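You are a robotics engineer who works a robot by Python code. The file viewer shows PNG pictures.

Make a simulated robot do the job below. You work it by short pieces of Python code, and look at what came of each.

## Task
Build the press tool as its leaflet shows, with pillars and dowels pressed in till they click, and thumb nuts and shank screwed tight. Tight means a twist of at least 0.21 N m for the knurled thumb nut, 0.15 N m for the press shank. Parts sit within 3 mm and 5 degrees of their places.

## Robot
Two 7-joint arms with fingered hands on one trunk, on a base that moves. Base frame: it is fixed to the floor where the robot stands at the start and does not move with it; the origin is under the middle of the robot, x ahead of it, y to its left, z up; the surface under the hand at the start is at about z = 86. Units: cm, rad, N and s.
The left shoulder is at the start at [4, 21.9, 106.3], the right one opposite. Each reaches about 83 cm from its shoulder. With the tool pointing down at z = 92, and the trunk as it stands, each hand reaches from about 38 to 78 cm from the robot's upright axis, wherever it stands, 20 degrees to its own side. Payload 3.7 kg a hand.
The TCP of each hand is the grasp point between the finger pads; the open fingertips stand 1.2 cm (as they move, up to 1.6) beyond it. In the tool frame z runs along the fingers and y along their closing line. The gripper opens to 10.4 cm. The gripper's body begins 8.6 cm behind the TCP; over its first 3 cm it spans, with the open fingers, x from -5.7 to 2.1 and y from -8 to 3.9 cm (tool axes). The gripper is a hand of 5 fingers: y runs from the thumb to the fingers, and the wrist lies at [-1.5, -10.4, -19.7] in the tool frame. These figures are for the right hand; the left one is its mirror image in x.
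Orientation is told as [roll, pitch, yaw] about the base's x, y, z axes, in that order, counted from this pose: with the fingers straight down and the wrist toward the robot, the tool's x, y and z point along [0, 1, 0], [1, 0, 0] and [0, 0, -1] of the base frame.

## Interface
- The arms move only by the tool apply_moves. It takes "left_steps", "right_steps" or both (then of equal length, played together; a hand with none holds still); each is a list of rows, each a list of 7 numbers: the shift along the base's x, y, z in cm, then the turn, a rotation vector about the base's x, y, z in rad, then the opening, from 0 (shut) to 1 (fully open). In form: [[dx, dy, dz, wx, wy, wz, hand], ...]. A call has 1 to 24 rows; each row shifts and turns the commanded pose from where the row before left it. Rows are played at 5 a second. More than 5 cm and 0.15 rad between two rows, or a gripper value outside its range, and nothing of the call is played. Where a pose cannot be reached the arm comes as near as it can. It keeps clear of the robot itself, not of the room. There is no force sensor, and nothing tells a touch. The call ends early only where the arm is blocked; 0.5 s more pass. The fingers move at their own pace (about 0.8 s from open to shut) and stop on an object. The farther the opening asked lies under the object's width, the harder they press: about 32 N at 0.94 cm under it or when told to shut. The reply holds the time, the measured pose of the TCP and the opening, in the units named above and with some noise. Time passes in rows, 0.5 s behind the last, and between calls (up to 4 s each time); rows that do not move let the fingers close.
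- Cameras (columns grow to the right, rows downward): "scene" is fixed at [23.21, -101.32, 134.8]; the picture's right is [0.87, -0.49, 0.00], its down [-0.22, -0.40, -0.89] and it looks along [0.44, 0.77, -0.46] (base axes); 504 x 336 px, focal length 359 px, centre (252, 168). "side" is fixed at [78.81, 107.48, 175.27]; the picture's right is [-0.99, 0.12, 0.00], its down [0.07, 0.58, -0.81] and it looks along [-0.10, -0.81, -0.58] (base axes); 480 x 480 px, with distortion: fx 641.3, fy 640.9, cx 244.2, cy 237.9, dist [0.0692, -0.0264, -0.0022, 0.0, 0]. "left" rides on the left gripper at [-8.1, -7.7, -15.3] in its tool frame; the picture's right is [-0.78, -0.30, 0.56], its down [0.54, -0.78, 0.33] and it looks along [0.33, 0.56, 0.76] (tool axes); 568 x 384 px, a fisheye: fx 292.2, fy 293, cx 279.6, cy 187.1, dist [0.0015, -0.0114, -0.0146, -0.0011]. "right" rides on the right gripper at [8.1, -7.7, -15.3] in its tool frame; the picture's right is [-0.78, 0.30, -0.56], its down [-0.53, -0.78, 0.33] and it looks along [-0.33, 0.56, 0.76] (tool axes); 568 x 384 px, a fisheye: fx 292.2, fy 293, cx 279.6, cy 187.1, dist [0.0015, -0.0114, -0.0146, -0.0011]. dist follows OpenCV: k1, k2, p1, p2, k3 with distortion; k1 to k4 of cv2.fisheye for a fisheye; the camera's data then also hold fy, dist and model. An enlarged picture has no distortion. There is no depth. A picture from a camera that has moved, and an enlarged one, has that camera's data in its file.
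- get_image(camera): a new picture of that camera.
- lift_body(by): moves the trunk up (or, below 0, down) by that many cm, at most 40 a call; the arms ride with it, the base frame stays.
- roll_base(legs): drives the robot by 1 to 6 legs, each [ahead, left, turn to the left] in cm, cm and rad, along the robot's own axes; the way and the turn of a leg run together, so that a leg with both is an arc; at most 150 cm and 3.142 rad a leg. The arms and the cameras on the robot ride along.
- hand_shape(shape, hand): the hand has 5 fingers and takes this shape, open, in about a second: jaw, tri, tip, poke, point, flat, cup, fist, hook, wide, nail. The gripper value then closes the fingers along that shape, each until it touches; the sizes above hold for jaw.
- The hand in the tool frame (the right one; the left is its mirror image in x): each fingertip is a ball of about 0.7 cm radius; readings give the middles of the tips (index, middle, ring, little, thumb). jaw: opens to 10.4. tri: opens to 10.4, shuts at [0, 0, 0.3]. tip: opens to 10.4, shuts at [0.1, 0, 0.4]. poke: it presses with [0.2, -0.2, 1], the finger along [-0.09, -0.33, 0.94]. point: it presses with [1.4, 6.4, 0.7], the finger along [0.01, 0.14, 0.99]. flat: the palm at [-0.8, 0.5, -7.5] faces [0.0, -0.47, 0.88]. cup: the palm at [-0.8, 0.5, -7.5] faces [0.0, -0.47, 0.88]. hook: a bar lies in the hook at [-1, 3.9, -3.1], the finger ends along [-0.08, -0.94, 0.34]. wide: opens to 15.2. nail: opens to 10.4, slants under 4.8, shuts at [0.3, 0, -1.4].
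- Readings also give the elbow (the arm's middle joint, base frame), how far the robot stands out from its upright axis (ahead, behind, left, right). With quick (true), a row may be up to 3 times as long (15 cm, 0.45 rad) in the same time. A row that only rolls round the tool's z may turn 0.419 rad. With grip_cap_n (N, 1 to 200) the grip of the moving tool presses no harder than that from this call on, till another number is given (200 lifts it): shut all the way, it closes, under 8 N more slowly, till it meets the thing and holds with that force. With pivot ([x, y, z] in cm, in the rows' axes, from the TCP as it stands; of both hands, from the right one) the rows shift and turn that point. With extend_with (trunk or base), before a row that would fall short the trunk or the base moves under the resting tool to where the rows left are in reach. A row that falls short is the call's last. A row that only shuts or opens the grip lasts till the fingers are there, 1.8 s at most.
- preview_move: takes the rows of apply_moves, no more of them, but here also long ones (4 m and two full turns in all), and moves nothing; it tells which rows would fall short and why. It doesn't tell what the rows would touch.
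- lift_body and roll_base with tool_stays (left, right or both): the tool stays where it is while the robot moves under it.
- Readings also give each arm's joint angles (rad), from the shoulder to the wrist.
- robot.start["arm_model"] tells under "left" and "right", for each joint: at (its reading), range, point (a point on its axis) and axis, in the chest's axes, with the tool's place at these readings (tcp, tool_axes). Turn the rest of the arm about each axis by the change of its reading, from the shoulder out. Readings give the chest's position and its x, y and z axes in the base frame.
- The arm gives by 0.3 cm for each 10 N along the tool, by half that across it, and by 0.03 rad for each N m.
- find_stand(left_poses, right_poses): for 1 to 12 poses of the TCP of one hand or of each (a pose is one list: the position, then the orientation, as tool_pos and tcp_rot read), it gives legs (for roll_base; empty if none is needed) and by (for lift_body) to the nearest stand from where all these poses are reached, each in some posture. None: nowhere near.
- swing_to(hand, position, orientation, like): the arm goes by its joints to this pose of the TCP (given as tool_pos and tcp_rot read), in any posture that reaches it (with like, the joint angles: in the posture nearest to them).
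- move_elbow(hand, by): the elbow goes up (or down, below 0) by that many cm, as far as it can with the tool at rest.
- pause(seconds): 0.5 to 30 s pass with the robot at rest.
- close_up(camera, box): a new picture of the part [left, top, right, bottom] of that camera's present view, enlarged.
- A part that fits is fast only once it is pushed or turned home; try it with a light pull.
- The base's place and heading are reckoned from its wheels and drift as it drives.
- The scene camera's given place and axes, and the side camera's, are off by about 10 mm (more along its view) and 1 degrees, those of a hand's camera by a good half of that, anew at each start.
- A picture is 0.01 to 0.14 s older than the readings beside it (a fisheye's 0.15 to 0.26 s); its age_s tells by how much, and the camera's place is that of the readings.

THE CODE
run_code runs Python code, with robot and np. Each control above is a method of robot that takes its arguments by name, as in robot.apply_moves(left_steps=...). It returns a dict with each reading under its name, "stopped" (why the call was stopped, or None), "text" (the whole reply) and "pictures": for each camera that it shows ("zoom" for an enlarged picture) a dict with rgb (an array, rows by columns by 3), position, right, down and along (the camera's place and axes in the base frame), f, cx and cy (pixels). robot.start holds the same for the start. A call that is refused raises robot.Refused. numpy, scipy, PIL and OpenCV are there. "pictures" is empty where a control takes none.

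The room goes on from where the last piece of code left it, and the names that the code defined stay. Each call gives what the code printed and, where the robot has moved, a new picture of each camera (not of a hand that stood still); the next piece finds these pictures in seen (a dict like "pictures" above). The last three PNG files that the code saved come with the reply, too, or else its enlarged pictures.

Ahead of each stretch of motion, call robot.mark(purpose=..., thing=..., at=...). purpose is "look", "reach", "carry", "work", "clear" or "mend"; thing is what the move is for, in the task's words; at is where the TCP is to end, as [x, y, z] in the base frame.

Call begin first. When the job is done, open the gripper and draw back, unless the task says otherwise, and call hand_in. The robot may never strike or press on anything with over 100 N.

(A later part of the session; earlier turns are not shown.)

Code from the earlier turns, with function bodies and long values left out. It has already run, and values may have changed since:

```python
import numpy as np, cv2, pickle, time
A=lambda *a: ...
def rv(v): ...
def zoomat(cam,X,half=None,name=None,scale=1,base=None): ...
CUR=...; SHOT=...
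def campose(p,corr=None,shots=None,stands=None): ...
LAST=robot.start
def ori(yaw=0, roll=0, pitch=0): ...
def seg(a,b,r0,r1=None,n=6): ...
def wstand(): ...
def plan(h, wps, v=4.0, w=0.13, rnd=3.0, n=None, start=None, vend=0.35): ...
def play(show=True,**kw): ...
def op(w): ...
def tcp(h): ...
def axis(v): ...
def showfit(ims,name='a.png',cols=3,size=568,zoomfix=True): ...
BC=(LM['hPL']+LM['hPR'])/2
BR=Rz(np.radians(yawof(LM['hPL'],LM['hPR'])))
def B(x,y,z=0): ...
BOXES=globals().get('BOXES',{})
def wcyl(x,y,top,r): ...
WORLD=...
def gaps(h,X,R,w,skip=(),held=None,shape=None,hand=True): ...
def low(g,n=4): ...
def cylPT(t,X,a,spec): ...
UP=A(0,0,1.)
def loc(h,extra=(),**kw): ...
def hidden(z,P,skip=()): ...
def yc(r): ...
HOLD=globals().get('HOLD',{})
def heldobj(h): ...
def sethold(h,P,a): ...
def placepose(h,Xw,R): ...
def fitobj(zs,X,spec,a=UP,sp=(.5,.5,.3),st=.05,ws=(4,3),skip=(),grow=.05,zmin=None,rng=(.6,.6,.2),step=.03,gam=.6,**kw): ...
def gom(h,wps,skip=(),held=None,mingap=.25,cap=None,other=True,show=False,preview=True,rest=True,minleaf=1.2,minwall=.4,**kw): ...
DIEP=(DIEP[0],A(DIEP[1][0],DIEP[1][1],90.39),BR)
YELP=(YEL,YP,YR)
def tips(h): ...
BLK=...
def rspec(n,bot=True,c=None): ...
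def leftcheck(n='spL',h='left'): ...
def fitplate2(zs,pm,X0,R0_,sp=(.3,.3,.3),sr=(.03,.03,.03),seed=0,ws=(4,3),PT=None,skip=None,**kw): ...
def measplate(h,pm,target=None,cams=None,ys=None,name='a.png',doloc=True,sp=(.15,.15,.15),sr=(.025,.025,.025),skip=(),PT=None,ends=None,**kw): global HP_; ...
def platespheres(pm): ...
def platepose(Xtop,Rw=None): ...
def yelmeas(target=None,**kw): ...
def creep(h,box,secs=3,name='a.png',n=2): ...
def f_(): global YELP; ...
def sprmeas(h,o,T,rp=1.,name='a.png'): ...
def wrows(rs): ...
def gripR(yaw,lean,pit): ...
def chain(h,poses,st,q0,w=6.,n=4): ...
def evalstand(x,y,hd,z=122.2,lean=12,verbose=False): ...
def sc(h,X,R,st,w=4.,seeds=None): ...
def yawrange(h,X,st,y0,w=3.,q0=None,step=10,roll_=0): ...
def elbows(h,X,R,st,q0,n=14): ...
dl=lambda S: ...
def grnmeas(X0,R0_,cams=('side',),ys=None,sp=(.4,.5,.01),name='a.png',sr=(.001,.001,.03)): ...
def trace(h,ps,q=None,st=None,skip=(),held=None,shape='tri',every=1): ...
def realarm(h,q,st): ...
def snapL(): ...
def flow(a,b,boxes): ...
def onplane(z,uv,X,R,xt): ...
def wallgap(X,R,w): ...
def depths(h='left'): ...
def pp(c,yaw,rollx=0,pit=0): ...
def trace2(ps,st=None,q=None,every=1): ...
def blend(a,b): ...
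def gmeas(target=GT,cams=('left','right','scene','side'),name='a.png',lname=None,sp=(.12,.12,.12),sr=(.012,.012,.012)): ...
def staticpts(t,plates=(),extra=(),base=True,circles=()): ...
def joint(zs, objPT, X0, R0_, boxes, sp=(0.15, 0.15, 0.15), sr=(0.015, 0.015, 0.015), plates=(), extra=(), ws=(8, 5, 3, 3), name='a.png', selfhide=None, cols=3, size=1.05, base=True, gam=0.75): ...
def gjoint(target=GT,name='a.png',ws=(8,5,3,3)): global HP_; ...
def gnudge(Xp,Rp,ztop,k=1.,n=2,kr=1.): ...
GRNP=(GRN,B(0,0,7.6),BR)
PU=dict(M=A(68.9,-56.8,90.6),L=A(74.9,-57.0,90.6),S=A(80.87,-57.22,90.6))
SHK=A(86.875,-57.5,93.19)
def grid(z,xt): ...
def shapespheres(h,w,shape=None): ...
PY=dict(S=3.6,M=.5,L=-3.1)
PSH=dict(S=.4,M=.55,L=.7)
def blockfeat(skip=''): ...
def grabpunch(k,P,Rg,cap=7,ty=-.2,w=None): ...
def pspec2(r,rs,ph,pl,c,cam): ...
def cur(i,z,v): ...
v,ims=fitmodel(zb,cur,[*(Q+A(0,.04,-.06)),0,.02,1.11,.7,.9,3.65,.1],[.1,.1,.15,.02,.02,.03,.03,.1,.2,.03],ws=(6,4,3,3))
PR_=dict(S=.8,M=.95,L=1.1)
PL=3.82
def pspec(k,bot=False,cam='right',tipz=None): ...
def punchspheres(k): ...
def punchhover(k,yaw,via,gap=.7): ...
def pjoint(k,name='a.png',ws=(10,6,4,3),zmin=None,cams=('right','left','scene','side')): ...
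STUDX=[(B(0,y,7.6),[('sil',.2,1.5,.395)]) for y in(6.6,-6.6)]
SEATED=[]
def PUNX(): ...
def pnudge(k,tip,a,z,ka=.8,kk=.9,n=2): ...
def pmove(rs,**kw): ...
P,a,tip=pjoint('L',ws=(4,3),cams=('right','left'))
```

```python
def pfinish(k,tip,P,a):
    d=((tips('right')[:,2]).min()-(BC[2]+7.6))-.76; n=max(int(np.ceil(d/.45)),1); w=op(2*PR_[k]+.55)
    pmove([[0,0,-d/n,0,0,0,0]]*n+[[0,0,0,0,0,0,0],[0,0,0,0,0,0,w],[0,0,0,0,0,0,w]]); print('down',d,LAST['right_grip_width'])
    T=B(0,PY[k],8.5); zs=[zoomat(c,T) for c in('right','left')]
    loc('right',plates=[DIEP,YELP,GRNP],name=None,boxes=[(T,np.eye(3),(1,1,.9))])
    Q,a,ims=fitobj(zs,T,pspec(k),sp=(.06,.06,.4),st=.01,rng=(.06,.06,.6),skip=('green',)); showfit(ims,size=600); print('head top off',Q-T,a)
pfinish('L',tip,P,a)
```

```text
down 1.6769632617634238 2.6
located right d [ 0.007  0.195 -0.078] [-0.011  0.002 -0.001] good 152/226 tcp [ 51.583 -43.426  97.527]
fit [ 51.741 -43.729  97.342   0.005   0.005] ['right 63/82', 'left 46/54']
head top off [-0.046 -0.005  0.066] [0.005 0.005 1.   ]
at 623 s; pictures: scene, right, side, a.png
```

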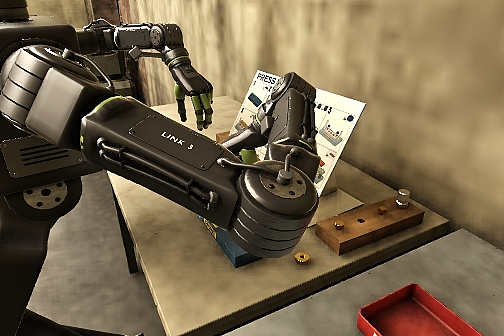

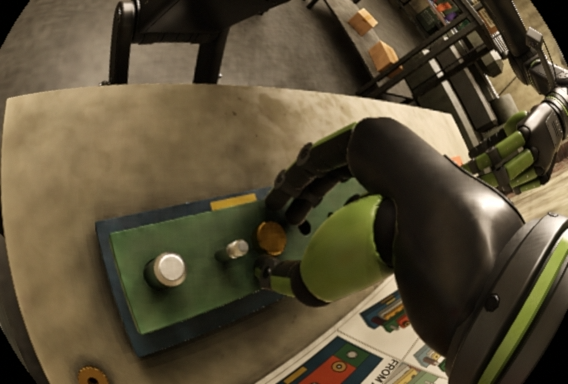

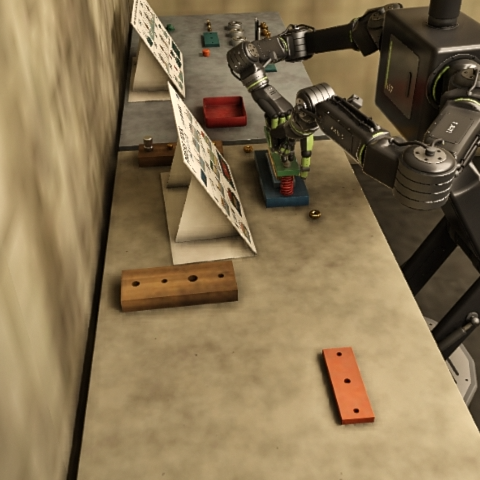

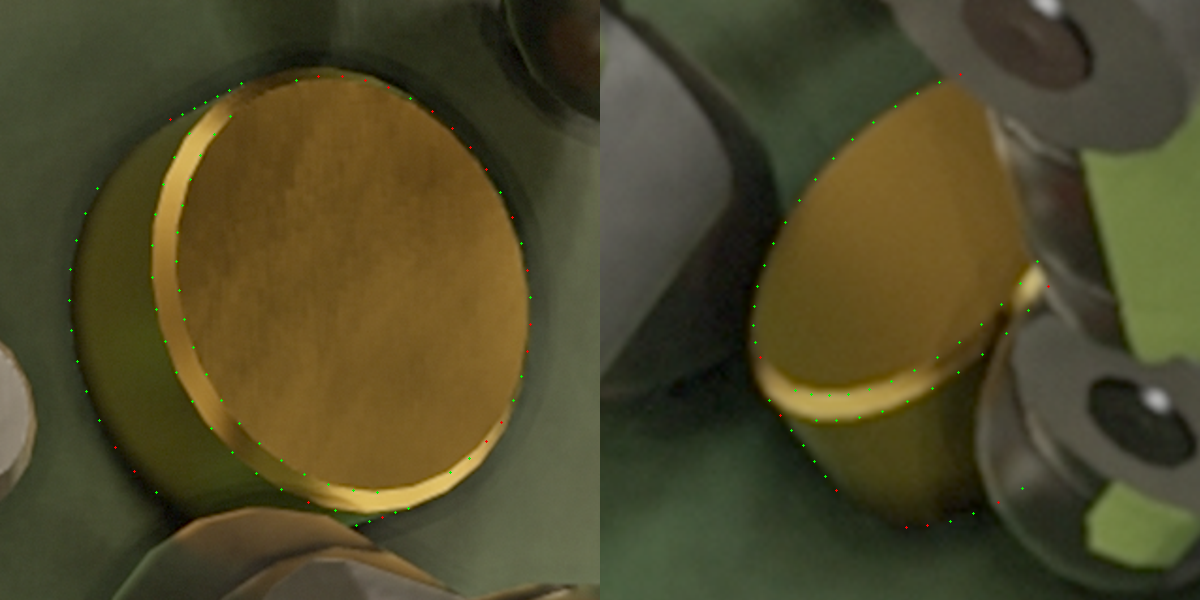

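```python
SEATED.append('L'); WORLD['pL']=wcyl(*B(0,PY['L'],8.5),1.1); BOXES['pL']=(B(0,PY['L'],8.5),BR,(.8,.8,.9))
def topunch(k,yaw):
    robot.mark(purpose='reach',thing={'M':'middle','S':'small'}[k]+' brass punch',at=[*map(float,PU[k]-.25*UP)])
    X,R=tcp('right'); Rg=ori(yaw); w=op(2*PR_[k]+1.1)
    gom('right',[(X+A(0,0,1.5),None,None,1.),(X+A(.8,-.3,4.6),None,w),(A(60,-51,102),ori(108),w),(PU[k]+A(-3,-.3,6),ori(yaw+8),w),(PU[k]+A(0,0,1.65)-Rg@A(0,-.22,0),Rg,w,1.2)],rnd=3,w=.12)
    loc('right',plates=[DIEP,YELP,GRNP],extra=blockfeat(k)+[(A(58.275,-58.445,86),[('all',1.4,.48)])])
    zs=[zoomat(c,PU[k]) for c in('right','scene')]
    P,a,ims=fitobj(zs,PU[k],pspec(k),sp=(.2,.2,.03),st=.02,skip=('punch'+k,),rng=(.3,.3,.03)); showfit(ims,size=500); X,R=tcp('right'); print(P,P-PU[k],(P-X)@R); return P,Rg
BLK.append([A(65.72,-60.6,89.19),A(65.97,-52.7,89.19)])
P,Rg=topunch('M',60)
```

```text
right 18 rows {'leaf': (2.98, 18), 'wall': (22.7, 18), 'chest': (14.83, 0), 'armz': (106.07, 0), '-err': (-0.02, 15), 'jm': (0.3, 3)} q [ 0.857  1.099 -0.924  1.522  1.707 -1.052 -0.778] elb [ 37.325 -75.825 113.249]
gaps right {'pL': (-0.06, 0), 'green': (0.09, 0), 'punchM': (1.0, 18), 'studR': (1.32, 0), 'blockB': (1.97, 18)}
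arm-arm (14.1, 1)
preview: ['every row is in reach']
at [ 69.253 -56.729  92.234] want [ 69.01  -56.609  92.25 ] q [0.85, 1.094, -0.899, 1.52, 1.7, -1.059, -0.789] w 2.8
located right d [ 0.059  0.002 -0.048] [ 0.001 -0.005  0.003] good 147/197 tcp [ 69.312 -56.726  92.186]
fit [ 68.801 -56.758  90.58   -0.003  -0.001] ['right 84/87', 'scene 13/16']
[ 68.801 -56.758  90.58 ] [-0.099  0.042 -0.02 ] [ 0.447 -0.294  1.598]
at 628 s; pictures: scene, right, side, b.png, a.png
```

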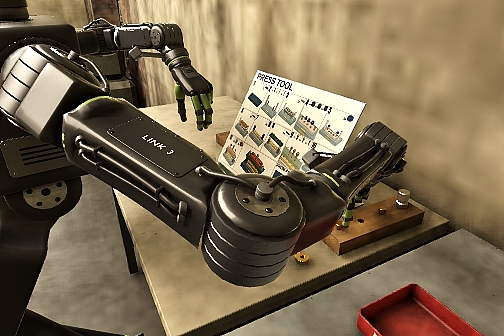

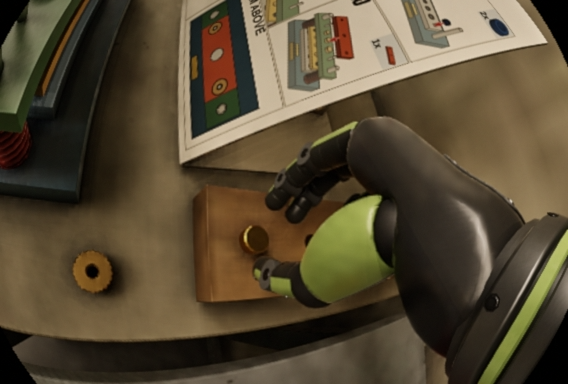

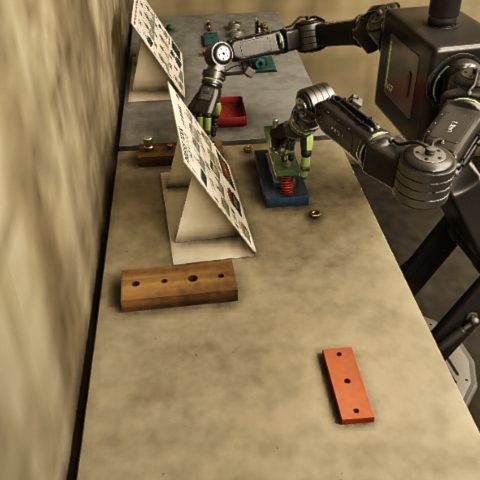

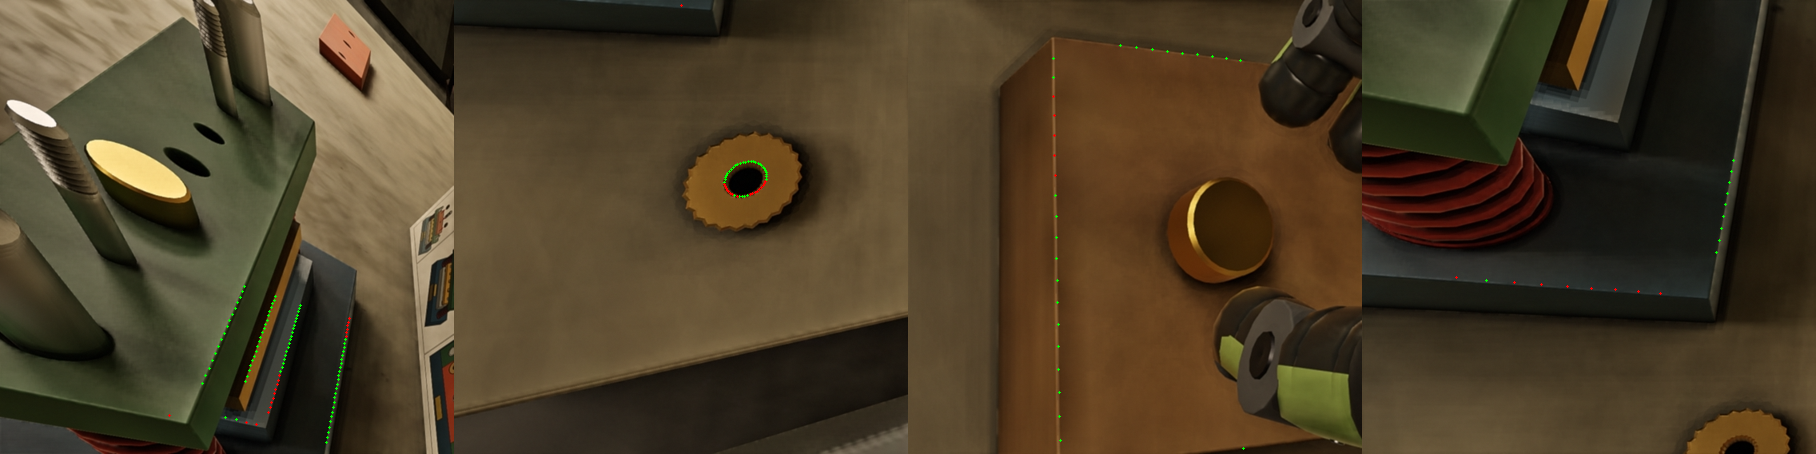

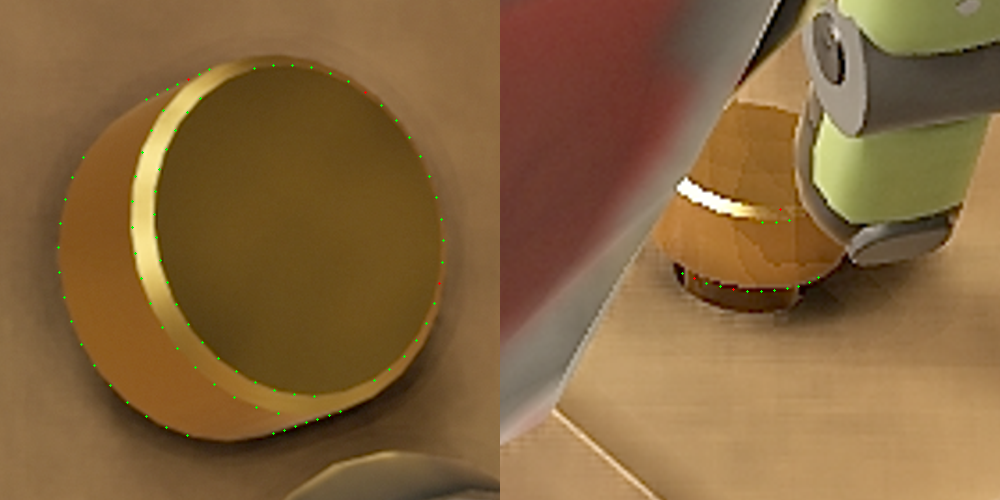

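```python
P2,a=grabpunch('M',P,Rg,ty=-.25,w=3.0)
```

```text
gaps right {'blockB': (0.07, 3), 'punchM': (0.3, 2)}
w 0.9 [[0.88, 1.13, 0.53], [-0.88, 1.16, 0.46], [-2.5, -0.54, -6.37], [-3.48, -0.84, -6.8], [-0.08, -1.42, 0.37]]
located right d [-0.006 -0.071 -0.024] [-0.005  0.001  0.007] good 34/34 tcp [ 68.89  -56.558  90.381]
fit [ 68.924 -56.666  90.588   0.034   0.032] ['right 54/61']
moved [0.123 0.092 0.007] tilt [0.034 0.032]
held {'p': array([-0.083, -0.079, -0.206]), 'a': array([-0.013,  0.037, -0.999])}
tips [[-0.239  1.523 -0.745]
 [ 1.304  0.675 -0.676]
 [-0.671 -1.166 -0.566]]
at 630 s; pictures: scene, right, side, a.png
```

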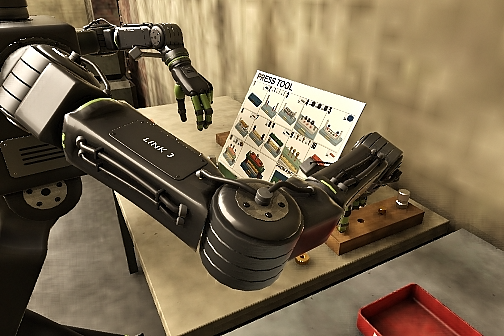

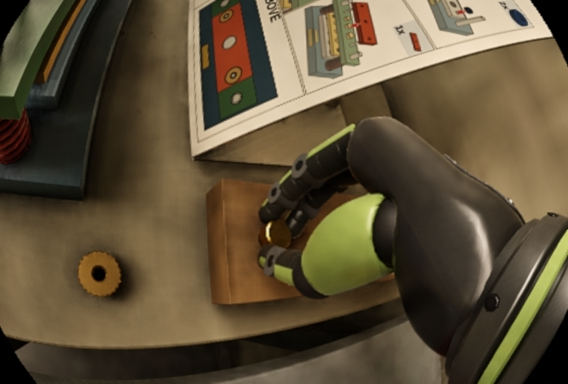

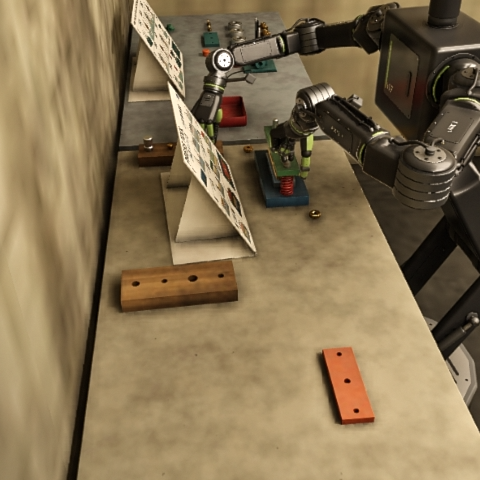

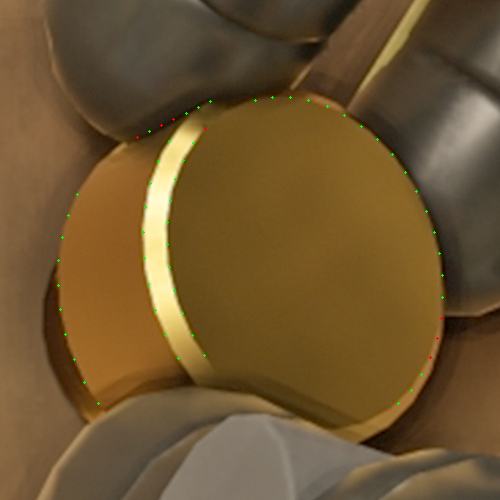

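```python
robot.mark(purpose='carry',thing='middle brass punch',at=[*map(float,B(0,.5,8.7))])
WORLD.pop('punchM'); HOLD['right']['a']=A(0,.018,-1.); X,R=tcp('right')
T=B(0,PY['M'],7.6); Xh,Rh=placepose('right',T+A(0,0,.6+PL),ori(135))
gom('right',[(X+A(0,0,1),None,None,.5),(X+A(0,0,4.8),None,None,1.2),(A(64,-55,99.5),ori(80),None),(A(59,-47,102),ori(115),None),(Xh+A(2.5,-1,1.4),Rh,None,2.5),(Xh,Rh,None,1.)],held=punchspheres('M'),rnd=2.4,v=3.2,w=.11,skip=('blockB',))
def pmeas(k,first=False):
    if first: loc('right',plates=[DIEP,YELP,GRNP],name=None,boxes=[(heldobj('right')[0],np.eye(3),(1,1,3.8))]); loc('left',plates=[DIEP,YELP,GRNP],name=None)
    pjoint(k,cams=('right','left'),name=None); return pjoint(k,ws=(4,3),cams=('right','left'))
P,a,tip=pmeas('M',True)
```

```text
right 21 rows {'leaf': (3.58, 0), 'wall': (22.77, 1), 'chest': (13.98, 19), 'armz': (105.18, 0), '-err': (-0.02, 4), 'jm': (0.3, 18)} q [ 1.033  0.815 -0.963  1.938  1.938 -1.659 -1.19 ] elb [ 44.479 -69.917 111.95 ]
gaps right {'green': (0.57, 21), 'bench': (0.74, 0), 'pL': (1.84, 20)}
arm-arm (10.9, 21)
preview: ['every row is in reach']
at [ 51.544 -40.093 100.726] want [ 51.745 -40.126 100.591] q [1.058, 0.826, -0.974, 1.944, 1.962, -1.646, -1.171] w 0.9
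<string>:13: RuntimeWarning: invalid value encountered in sqrt
located right d [ 0.023 -0.014 -0.076] [ 0.004 -0.001 -0.   ] good 206/248 tcp [ 51.567 -40.106 100.649]
located left d [ 0.336 -0.016 -0.07 ] [ 0.    -0.    -0.004] good 335/383 tcp [ 52.851 -17.2   103.749]
joint d [ 0.07   0.107  0.083 -0.013 -0.007 -0.   ] {'left': [0.0009, 0.0041, -0.004, 0.363, 0.0632, -0.0241], 'right': [-0.0023, 0.0062, -0.0003, 0.0864, 0.039, 0.0758]} ['right 147/197', 'left 203/217', 'right 93/119', 'left 288/327']
held {'p': array([-0.125, -0.046, -0.137]), 'a': array([ 0.005,  0.032, -0.999])}
tip off [-0.103  0.111  0.741] tilt [-0.001  0.003] depth [-0.503 -0.562 -0.551]
joint d [ 0.004  0.005  0.001 -0.002  0.    -0.   ] {'left': [0.001, 0.0047, -0.004, 0.3702, 0.0571, -0.0283], 'right': [-0.0035, 0.0068, 0.0003, 0.0862, 0.0473, 0.07]} ['right 144/197', 'left 203/221', 'right 99/120', 'left 292/329']
held {'p': array([-0.126, -0.052, -0.145]), 'a': array([ 0.005,  0.033, -0.999])}
tip off [-0.101  0.11   0.742] tilt [-0.001  0.005] depth [-0.51  -0.568 -0.559]
at 636 s; pictures: scene, right, side, a.png
```

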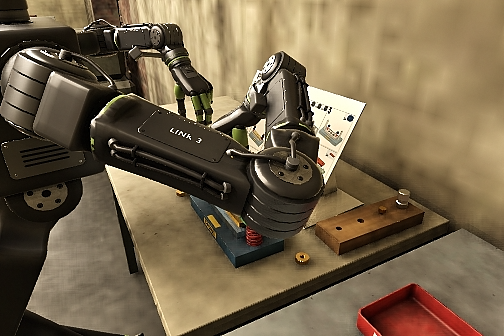

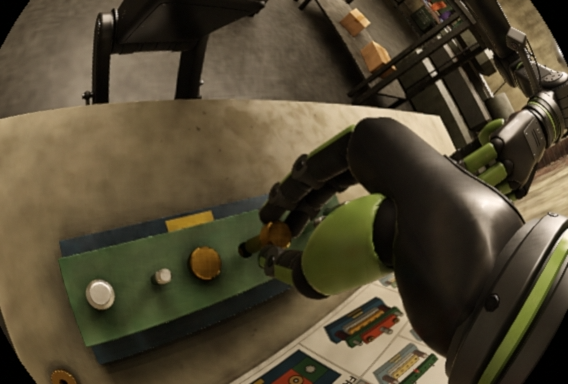

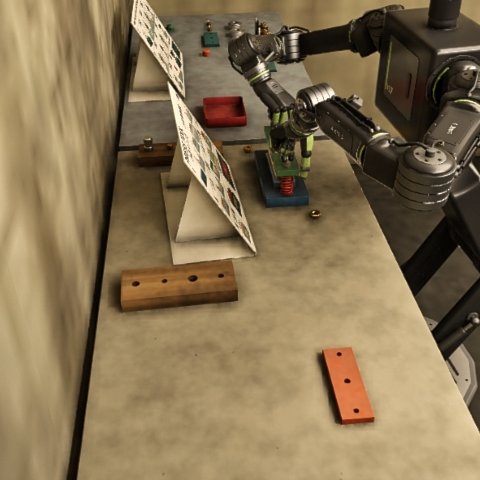

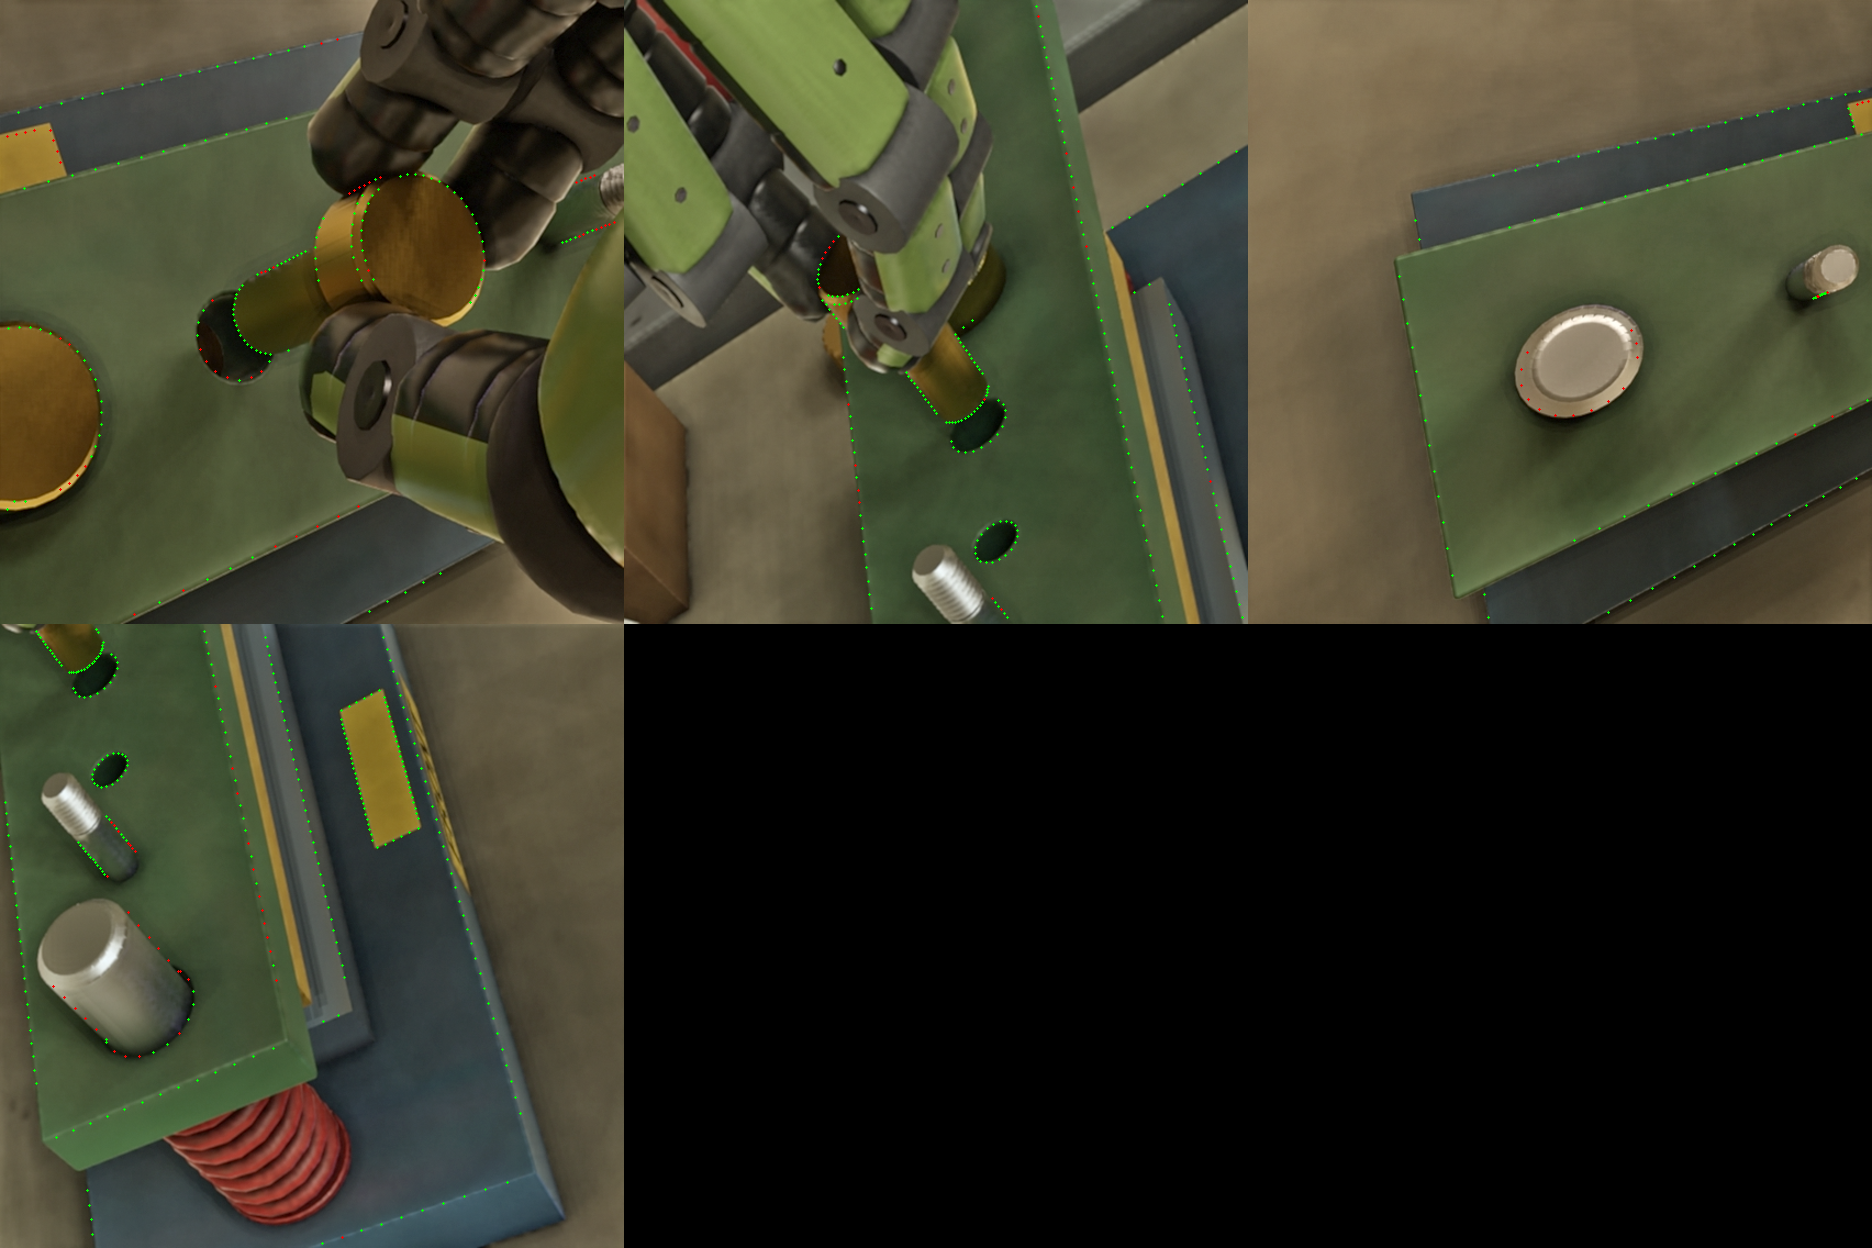

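```python
def pinsert(k,tip,a):
    T=B(0,PY[k],7.6); pnudge(k,tip,a,.2,ka=.7,kk=.85); P,a,tip=pmeas(k); o=tip-T
    if np.hypot(*o[:2])>.17: print('not yet'); return P,a,tip
    pmove([[-.75*o[0],-.75*o[1],min(.18-o[2],0),0,0,0,0],[0,0,-.15,0,0,0,0],[0,0,-.2,0,0,0,0],[0,0,-.25,0,0,0,0],[0,0,-.25,0,0,0,0]]); return pmeas(k)
P,a,tip=pinsert('M',tip,a)
```

```text
joint d [-0.055 -0.033 -0.004 -0.005  0.013 -0.   ] {'left': [0.0008, 0.0041, -0.0041, 0.3561, 0.0674, -0.0111], 'right': [-0.0062, 0.0083, 0.0001, -0.0067, 0.0315, 0.0374]} ['right 144/193', 'left 191/218', 'right 96/115', 'left 295/333']
held {'p': array([-0.141, -0.089, -0.175]), 'a': array([-0.005,  0.026, -1.   ])}
tip off [ 0.025 -0.082  0.152] tilt [0.012 0.01 ] depth [-0.558 -0.599 -0.58 ]
joint d [-0.002 -0.001 -0.    -0.    -0.    -0.   ] {'left': [0.0009, 0.004, -0.0042, 0.3558, 0.0666, -0.0078], 'right': [-0.0062, 0.0081, 0.0002, -0.0103, 0.0326, 0.0325]} ['right 140/194', 'left 188/220', 'right 97/115', 'left 289/332']
held {'p': array([-0.141, -0.092, -0.18 ]), 'a': array([-0.005,  0.026, -1.   ])}
tip off [ 0.022 -0.085  0.151] tilt [0.012 0.011] depth [-0.563 -0.603 -0.585]
joint d [ 0.024 -0.12  -0.049  0.001  0.001 -0.   ] {'left': [0.0005, 0.0036, -0.0038, 0.347, 0.0652, -0.0147], 'right': [-0.0063, 0.008, 0.0014, 0.0146, -0.0945, 0.0013]} ['right 119/168', 'left 167/199', 'right 91/109', 'left 263/308']
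held {'p': array([-0.145, -0.086, -0.162]), 'a': array([-0.005,  0.024, -1.   ])}
tip off [ 0.035  0.016 -0.599] tilt [0.013 0.009] depth [-0.547 -0.587 -0.565]
joint d [-0.003  0.003  0.002  0.001 -0.    -0.   ] {'left': [0.0005, 0.0034, -0.0039, 0.3455, 0.0688, -0.0114], 'right': [-0.0065, 0.0077, 0.0018, 0.0102, -0.0939, 0.0031]} ['right 126/166', 'left 168/199', 'right 92/108', 'left 264/308']
held {'p': array([-0.148, -0.086, -0.162]), 'a': array([-0.004,  0.023, -1.   ])}
tip off [ 0.034  0.025 -0.597] tilt [0.013 0.007] depth [-0.548 -0.59  -0.563]
at 639 s; pictures: scene, right, side, a.png
```

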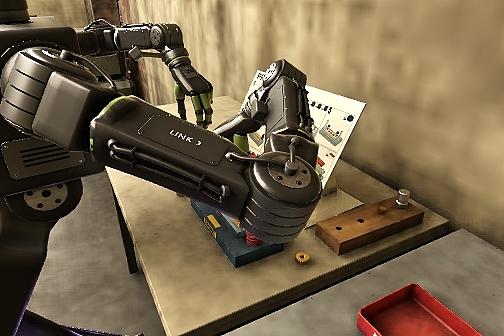

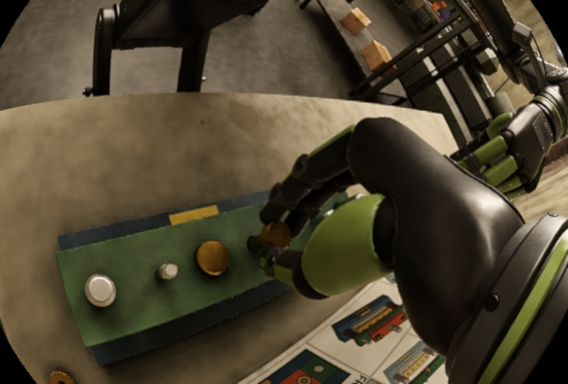

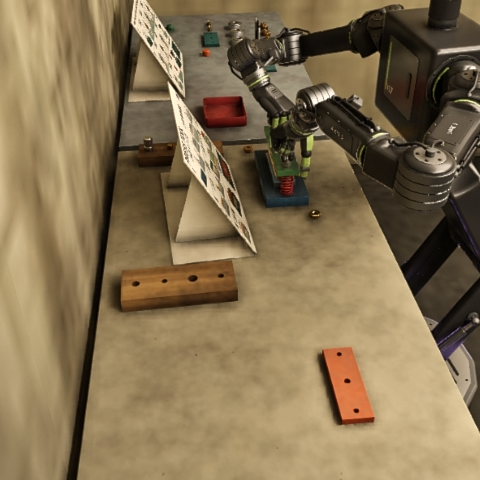

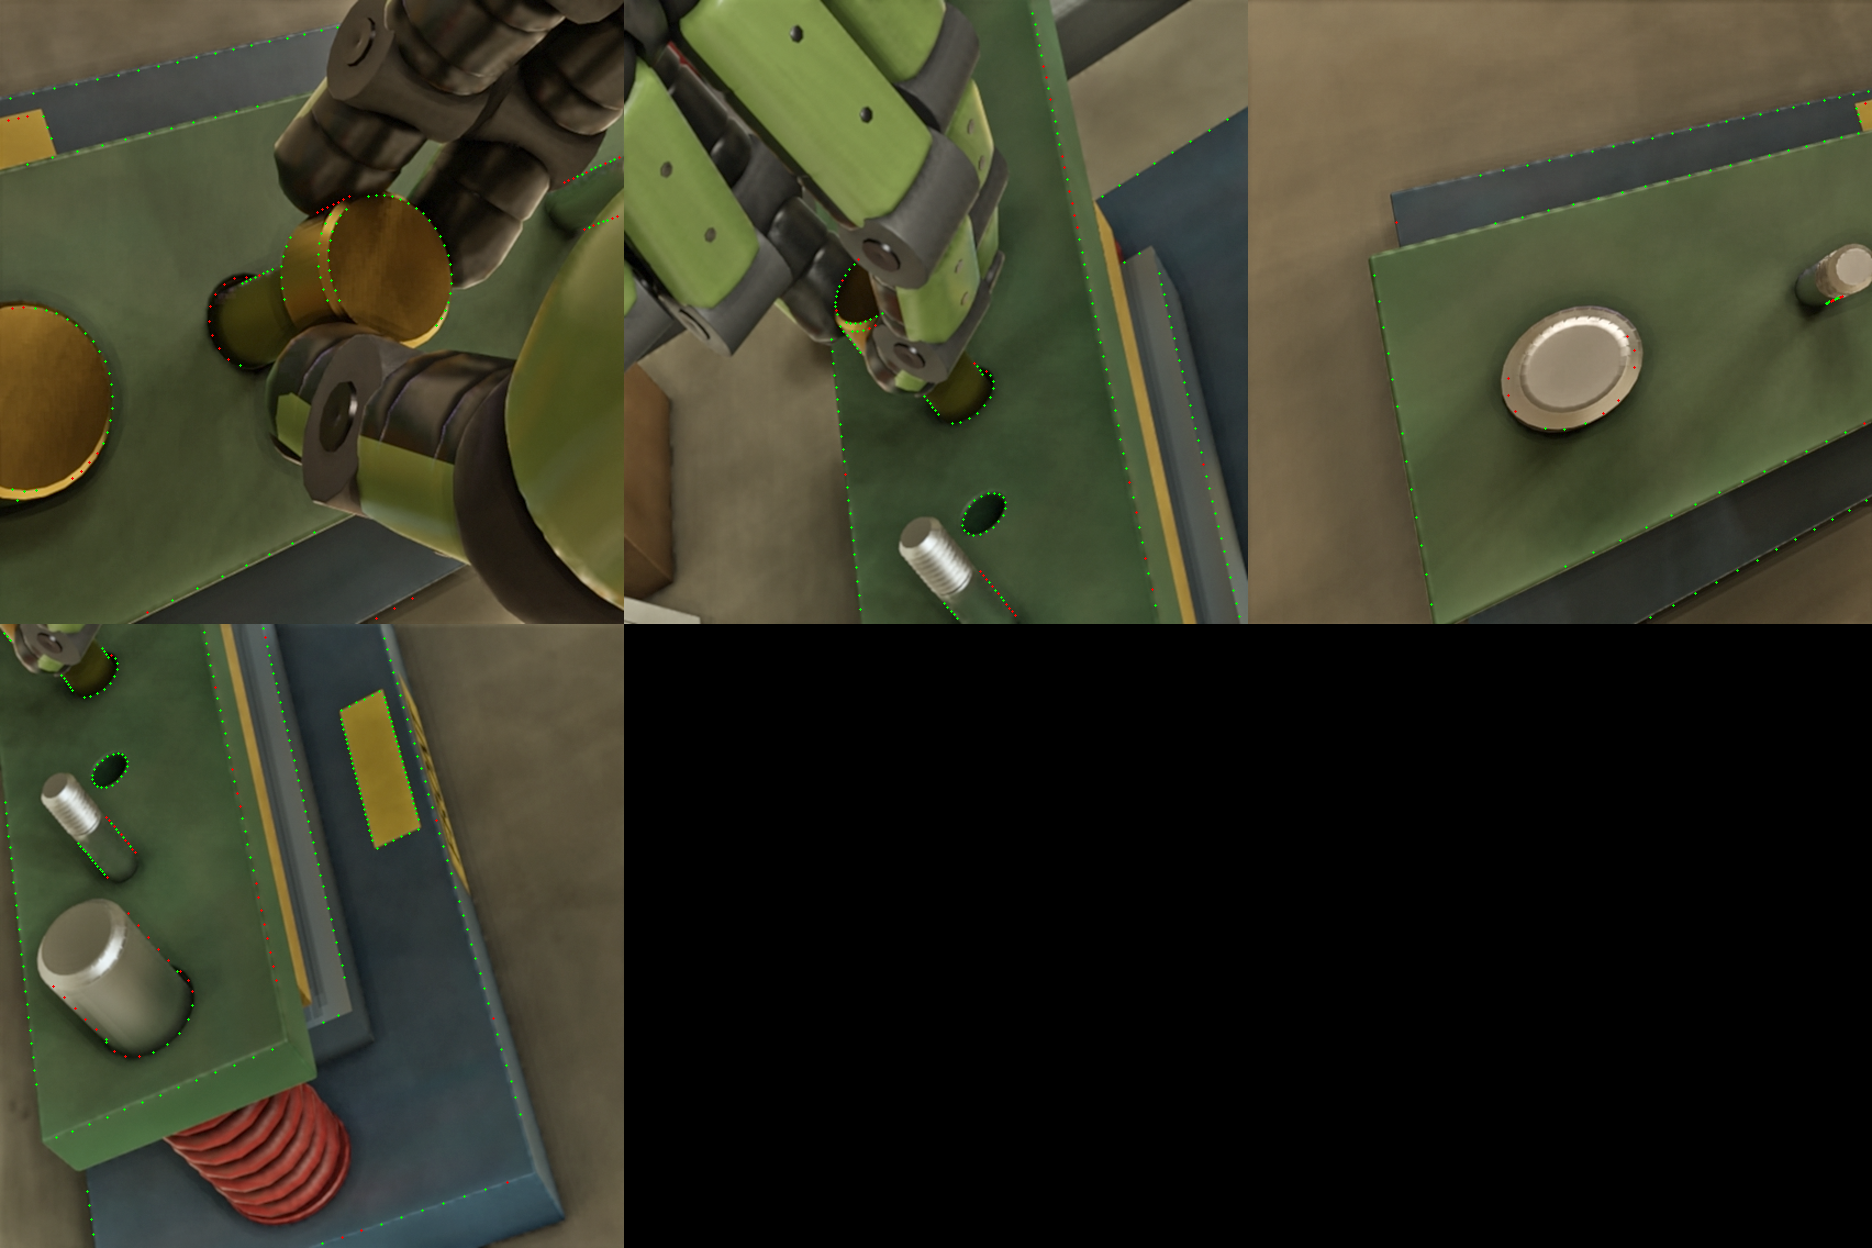

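```python
pfinish('M',tip,P,a)
```

```text
down 1.8674080375819864 2.53
located right d [ 0.1   -0.128 -0.093] [ 0.004 -0.003 -0.002] good 185/193 tcp [ 51.652 -40.228  97.508]
fit [ 51.842 -40.198  97.243  -0.004  -0.005] ['right 81/84', 'left 21/53']
head top off [-0.02  -0.073 -0.033] [-0.004 -0.005  1.   ]
at 642 s; pictures: scene, right, side, a.png
```

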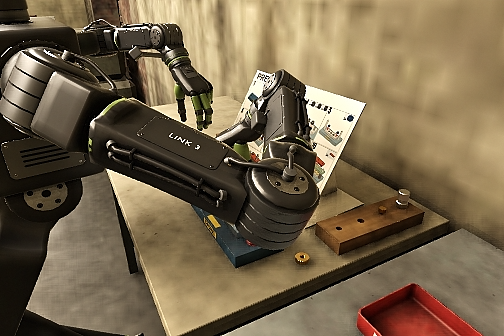

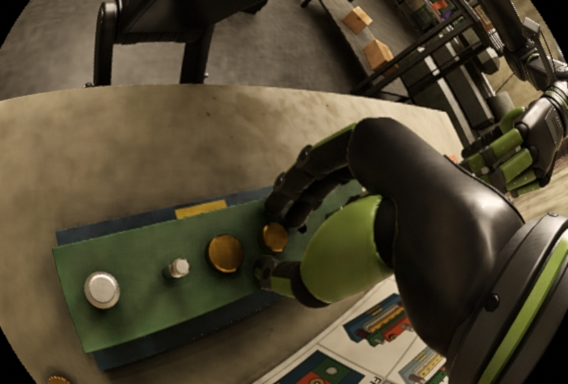

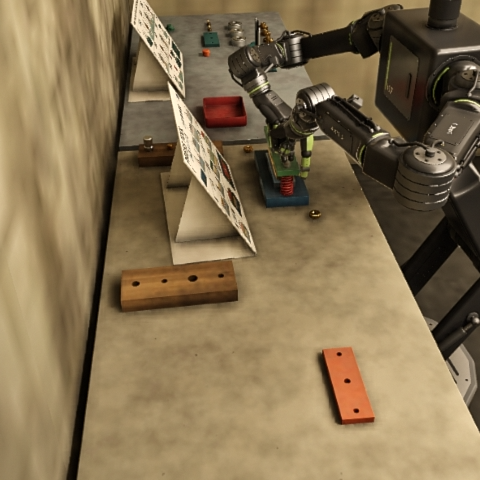

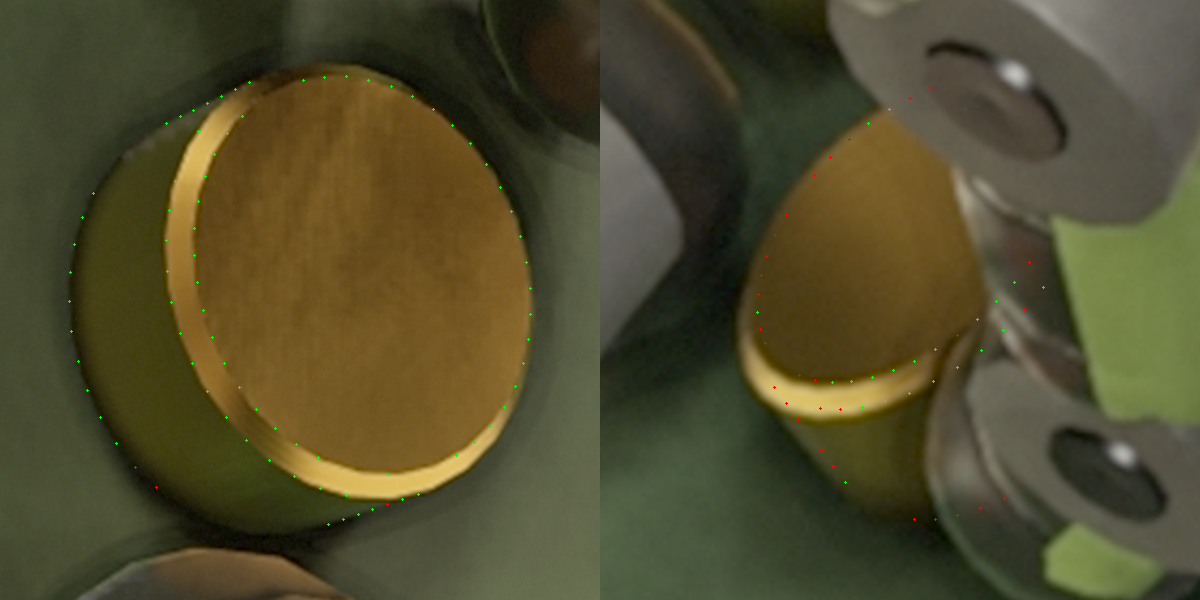

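```python
SEATED.append('M'); WORLD['pM']=wcyl(*B(0,PY['M'],8.5),.95); BOXES['pM']=(B(0,PY['M'],8.5),BR,(.7,.7,.9)); WORLD['shank']=wcyl(*SHK,1.25)
for yw in(20,35,50,65,75): print(yw,round(float(sc('right',PU['S']-.25*UP,ori(yw),wstand(),3)),1),low(gaps('right',PU['S']-.25*UP-ori(yw)@A(0,-.2,0),ori(yw),2.7,('blockB','punchS')),2))
P,Rg=topunch('S',50)
```

```text
20 2.8 {'shank': -0.24, 'leaf': 2.58}
35 5.3 {'shank': 0.68, 'bench': 3.27}
50 7.7 {'shank': 0.91, 'bench': 3.27}
65 5.9 {'shank': 0.96, 'bench': 3.27}
75 1.8 {'shank': 1.01, 'bench': 3.27}
right 20 rows {'leaf': (1.24, 12), 'wall': (10.74, 20), 'chest': (13.53, 20), 'armz': (105.09, 0), '-err': (-0.02, 2), 'jm': (0.34, 3)} q [ 1.096  0.75  -0.945  0.929  1.596 -1.123 -0.843] elb [ 46.191 -68.146 112.377]
gaps right {'green': (0.08, 0), 'pM': (0.23, 0), 'pL': (0.63, 0), 'leaf': (1.0, 11.7), 'punchS': (1.0, 20), 'shank': (1.87, 20), 'blockB': (1.97, 20), 'studL': (2.46, 0)}
arm-arm (11.1, 1)
preview: ['every row is in reach']
at [ 81.22  -57.039  92.272] want [ 81.011 -57.051  92.25 ] q [1.108, 0.756, -0.965, 0.939, 1.602, -1.121, -0.834] w 2.53
located right d [-0.14   0.05  -0.102] [ 0.004 -0.003  0.002] good 94/98 tcp [ 81.08  -56.989  92.17 ]
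fit [ 80.702 -57.25   90.646  -0.006   0.   ] ['right 68/70', 'scene 30/54']
[ 80.702 -57.25   90.646] [-0.168 -0.03   0.046] [ 0.124 -0.447  1.523]
at 647 s; pictures: scene, right, side, b.png, a.png
```

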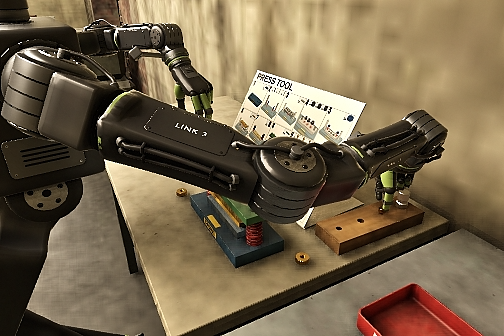

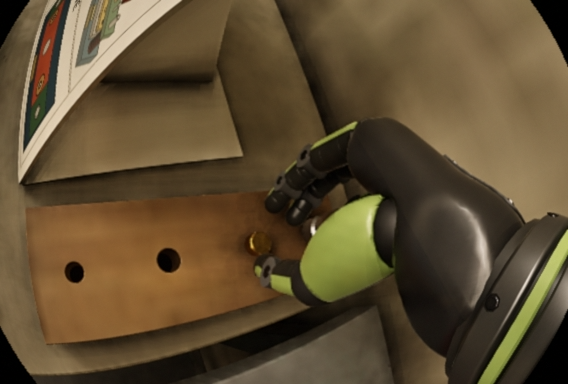

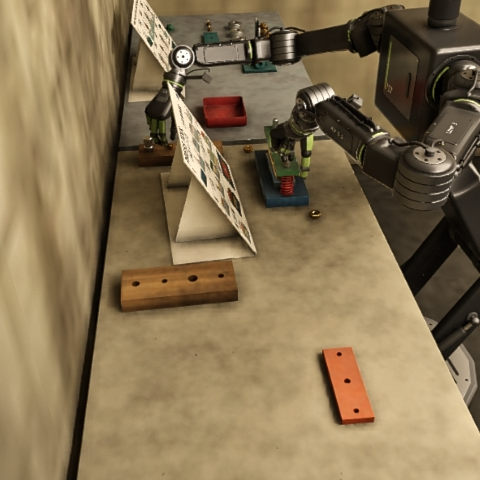

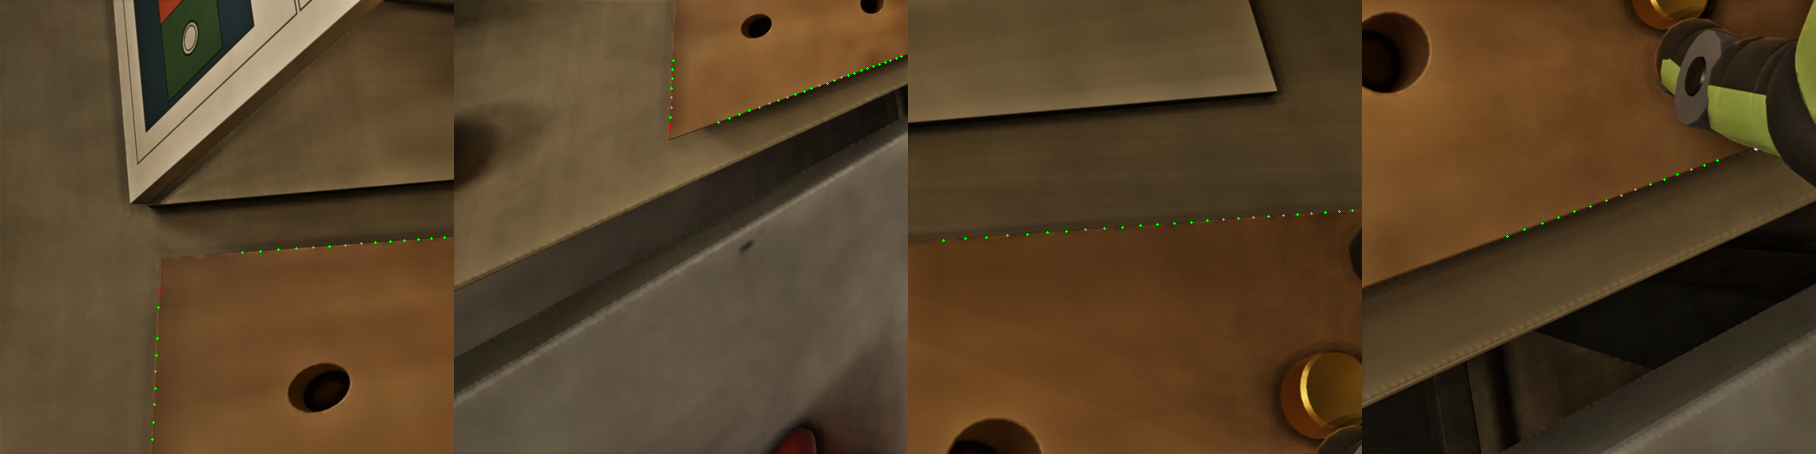

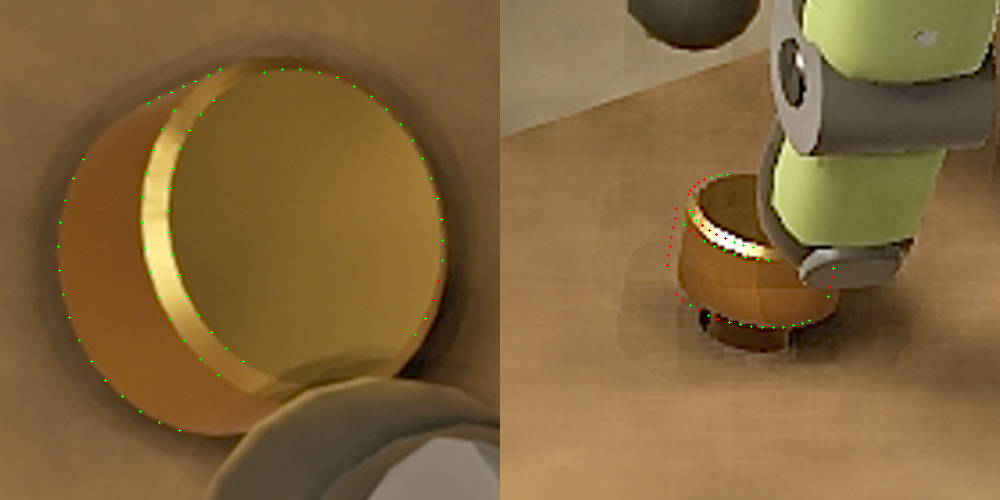

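```python
P2,a=grabpunch('S',P+A(.02,0,0),Rg,ty=-.18,w=2.6,cap=6)
```

```text
gaps right {'blockB': (0.07, 2), 'punchS': (0.36, 1.3), 'shank': (1.0, 2)}
w 0.73 [[0.86, 0.86, 0.39], [-0.95, 0.77, 0.43], [-2.59, -0.67, -5.77], [-3.57, -0.85, -6.3], [-0.08, -1.53, 0.3]]
located right d [ 0.051 -0.067 -0.071] [ 0.006 -0.002  0.004] good 89/95 tcp [ 80.894 -57.07   90.31 ]
fit [ 80.667 -57.316  90.593  -0.006  -0.003] ['right 52/57', 'scene 15/24']
moved [-0.055 -0.066 -0.053] tilt [-0.006 -0.003]
held {'p': array([ 0.018, -0.332, -0.286]), 'a': array([ 0.004,  0.001, -1.   ])}
tips [[ 0.115  1.459 -0.666]
 [ 1.451  0.234 -0.71 ]
 [-0.688 -0.981 -0.594]]
at 649 s; pictures: scene, right, side, a.png
```

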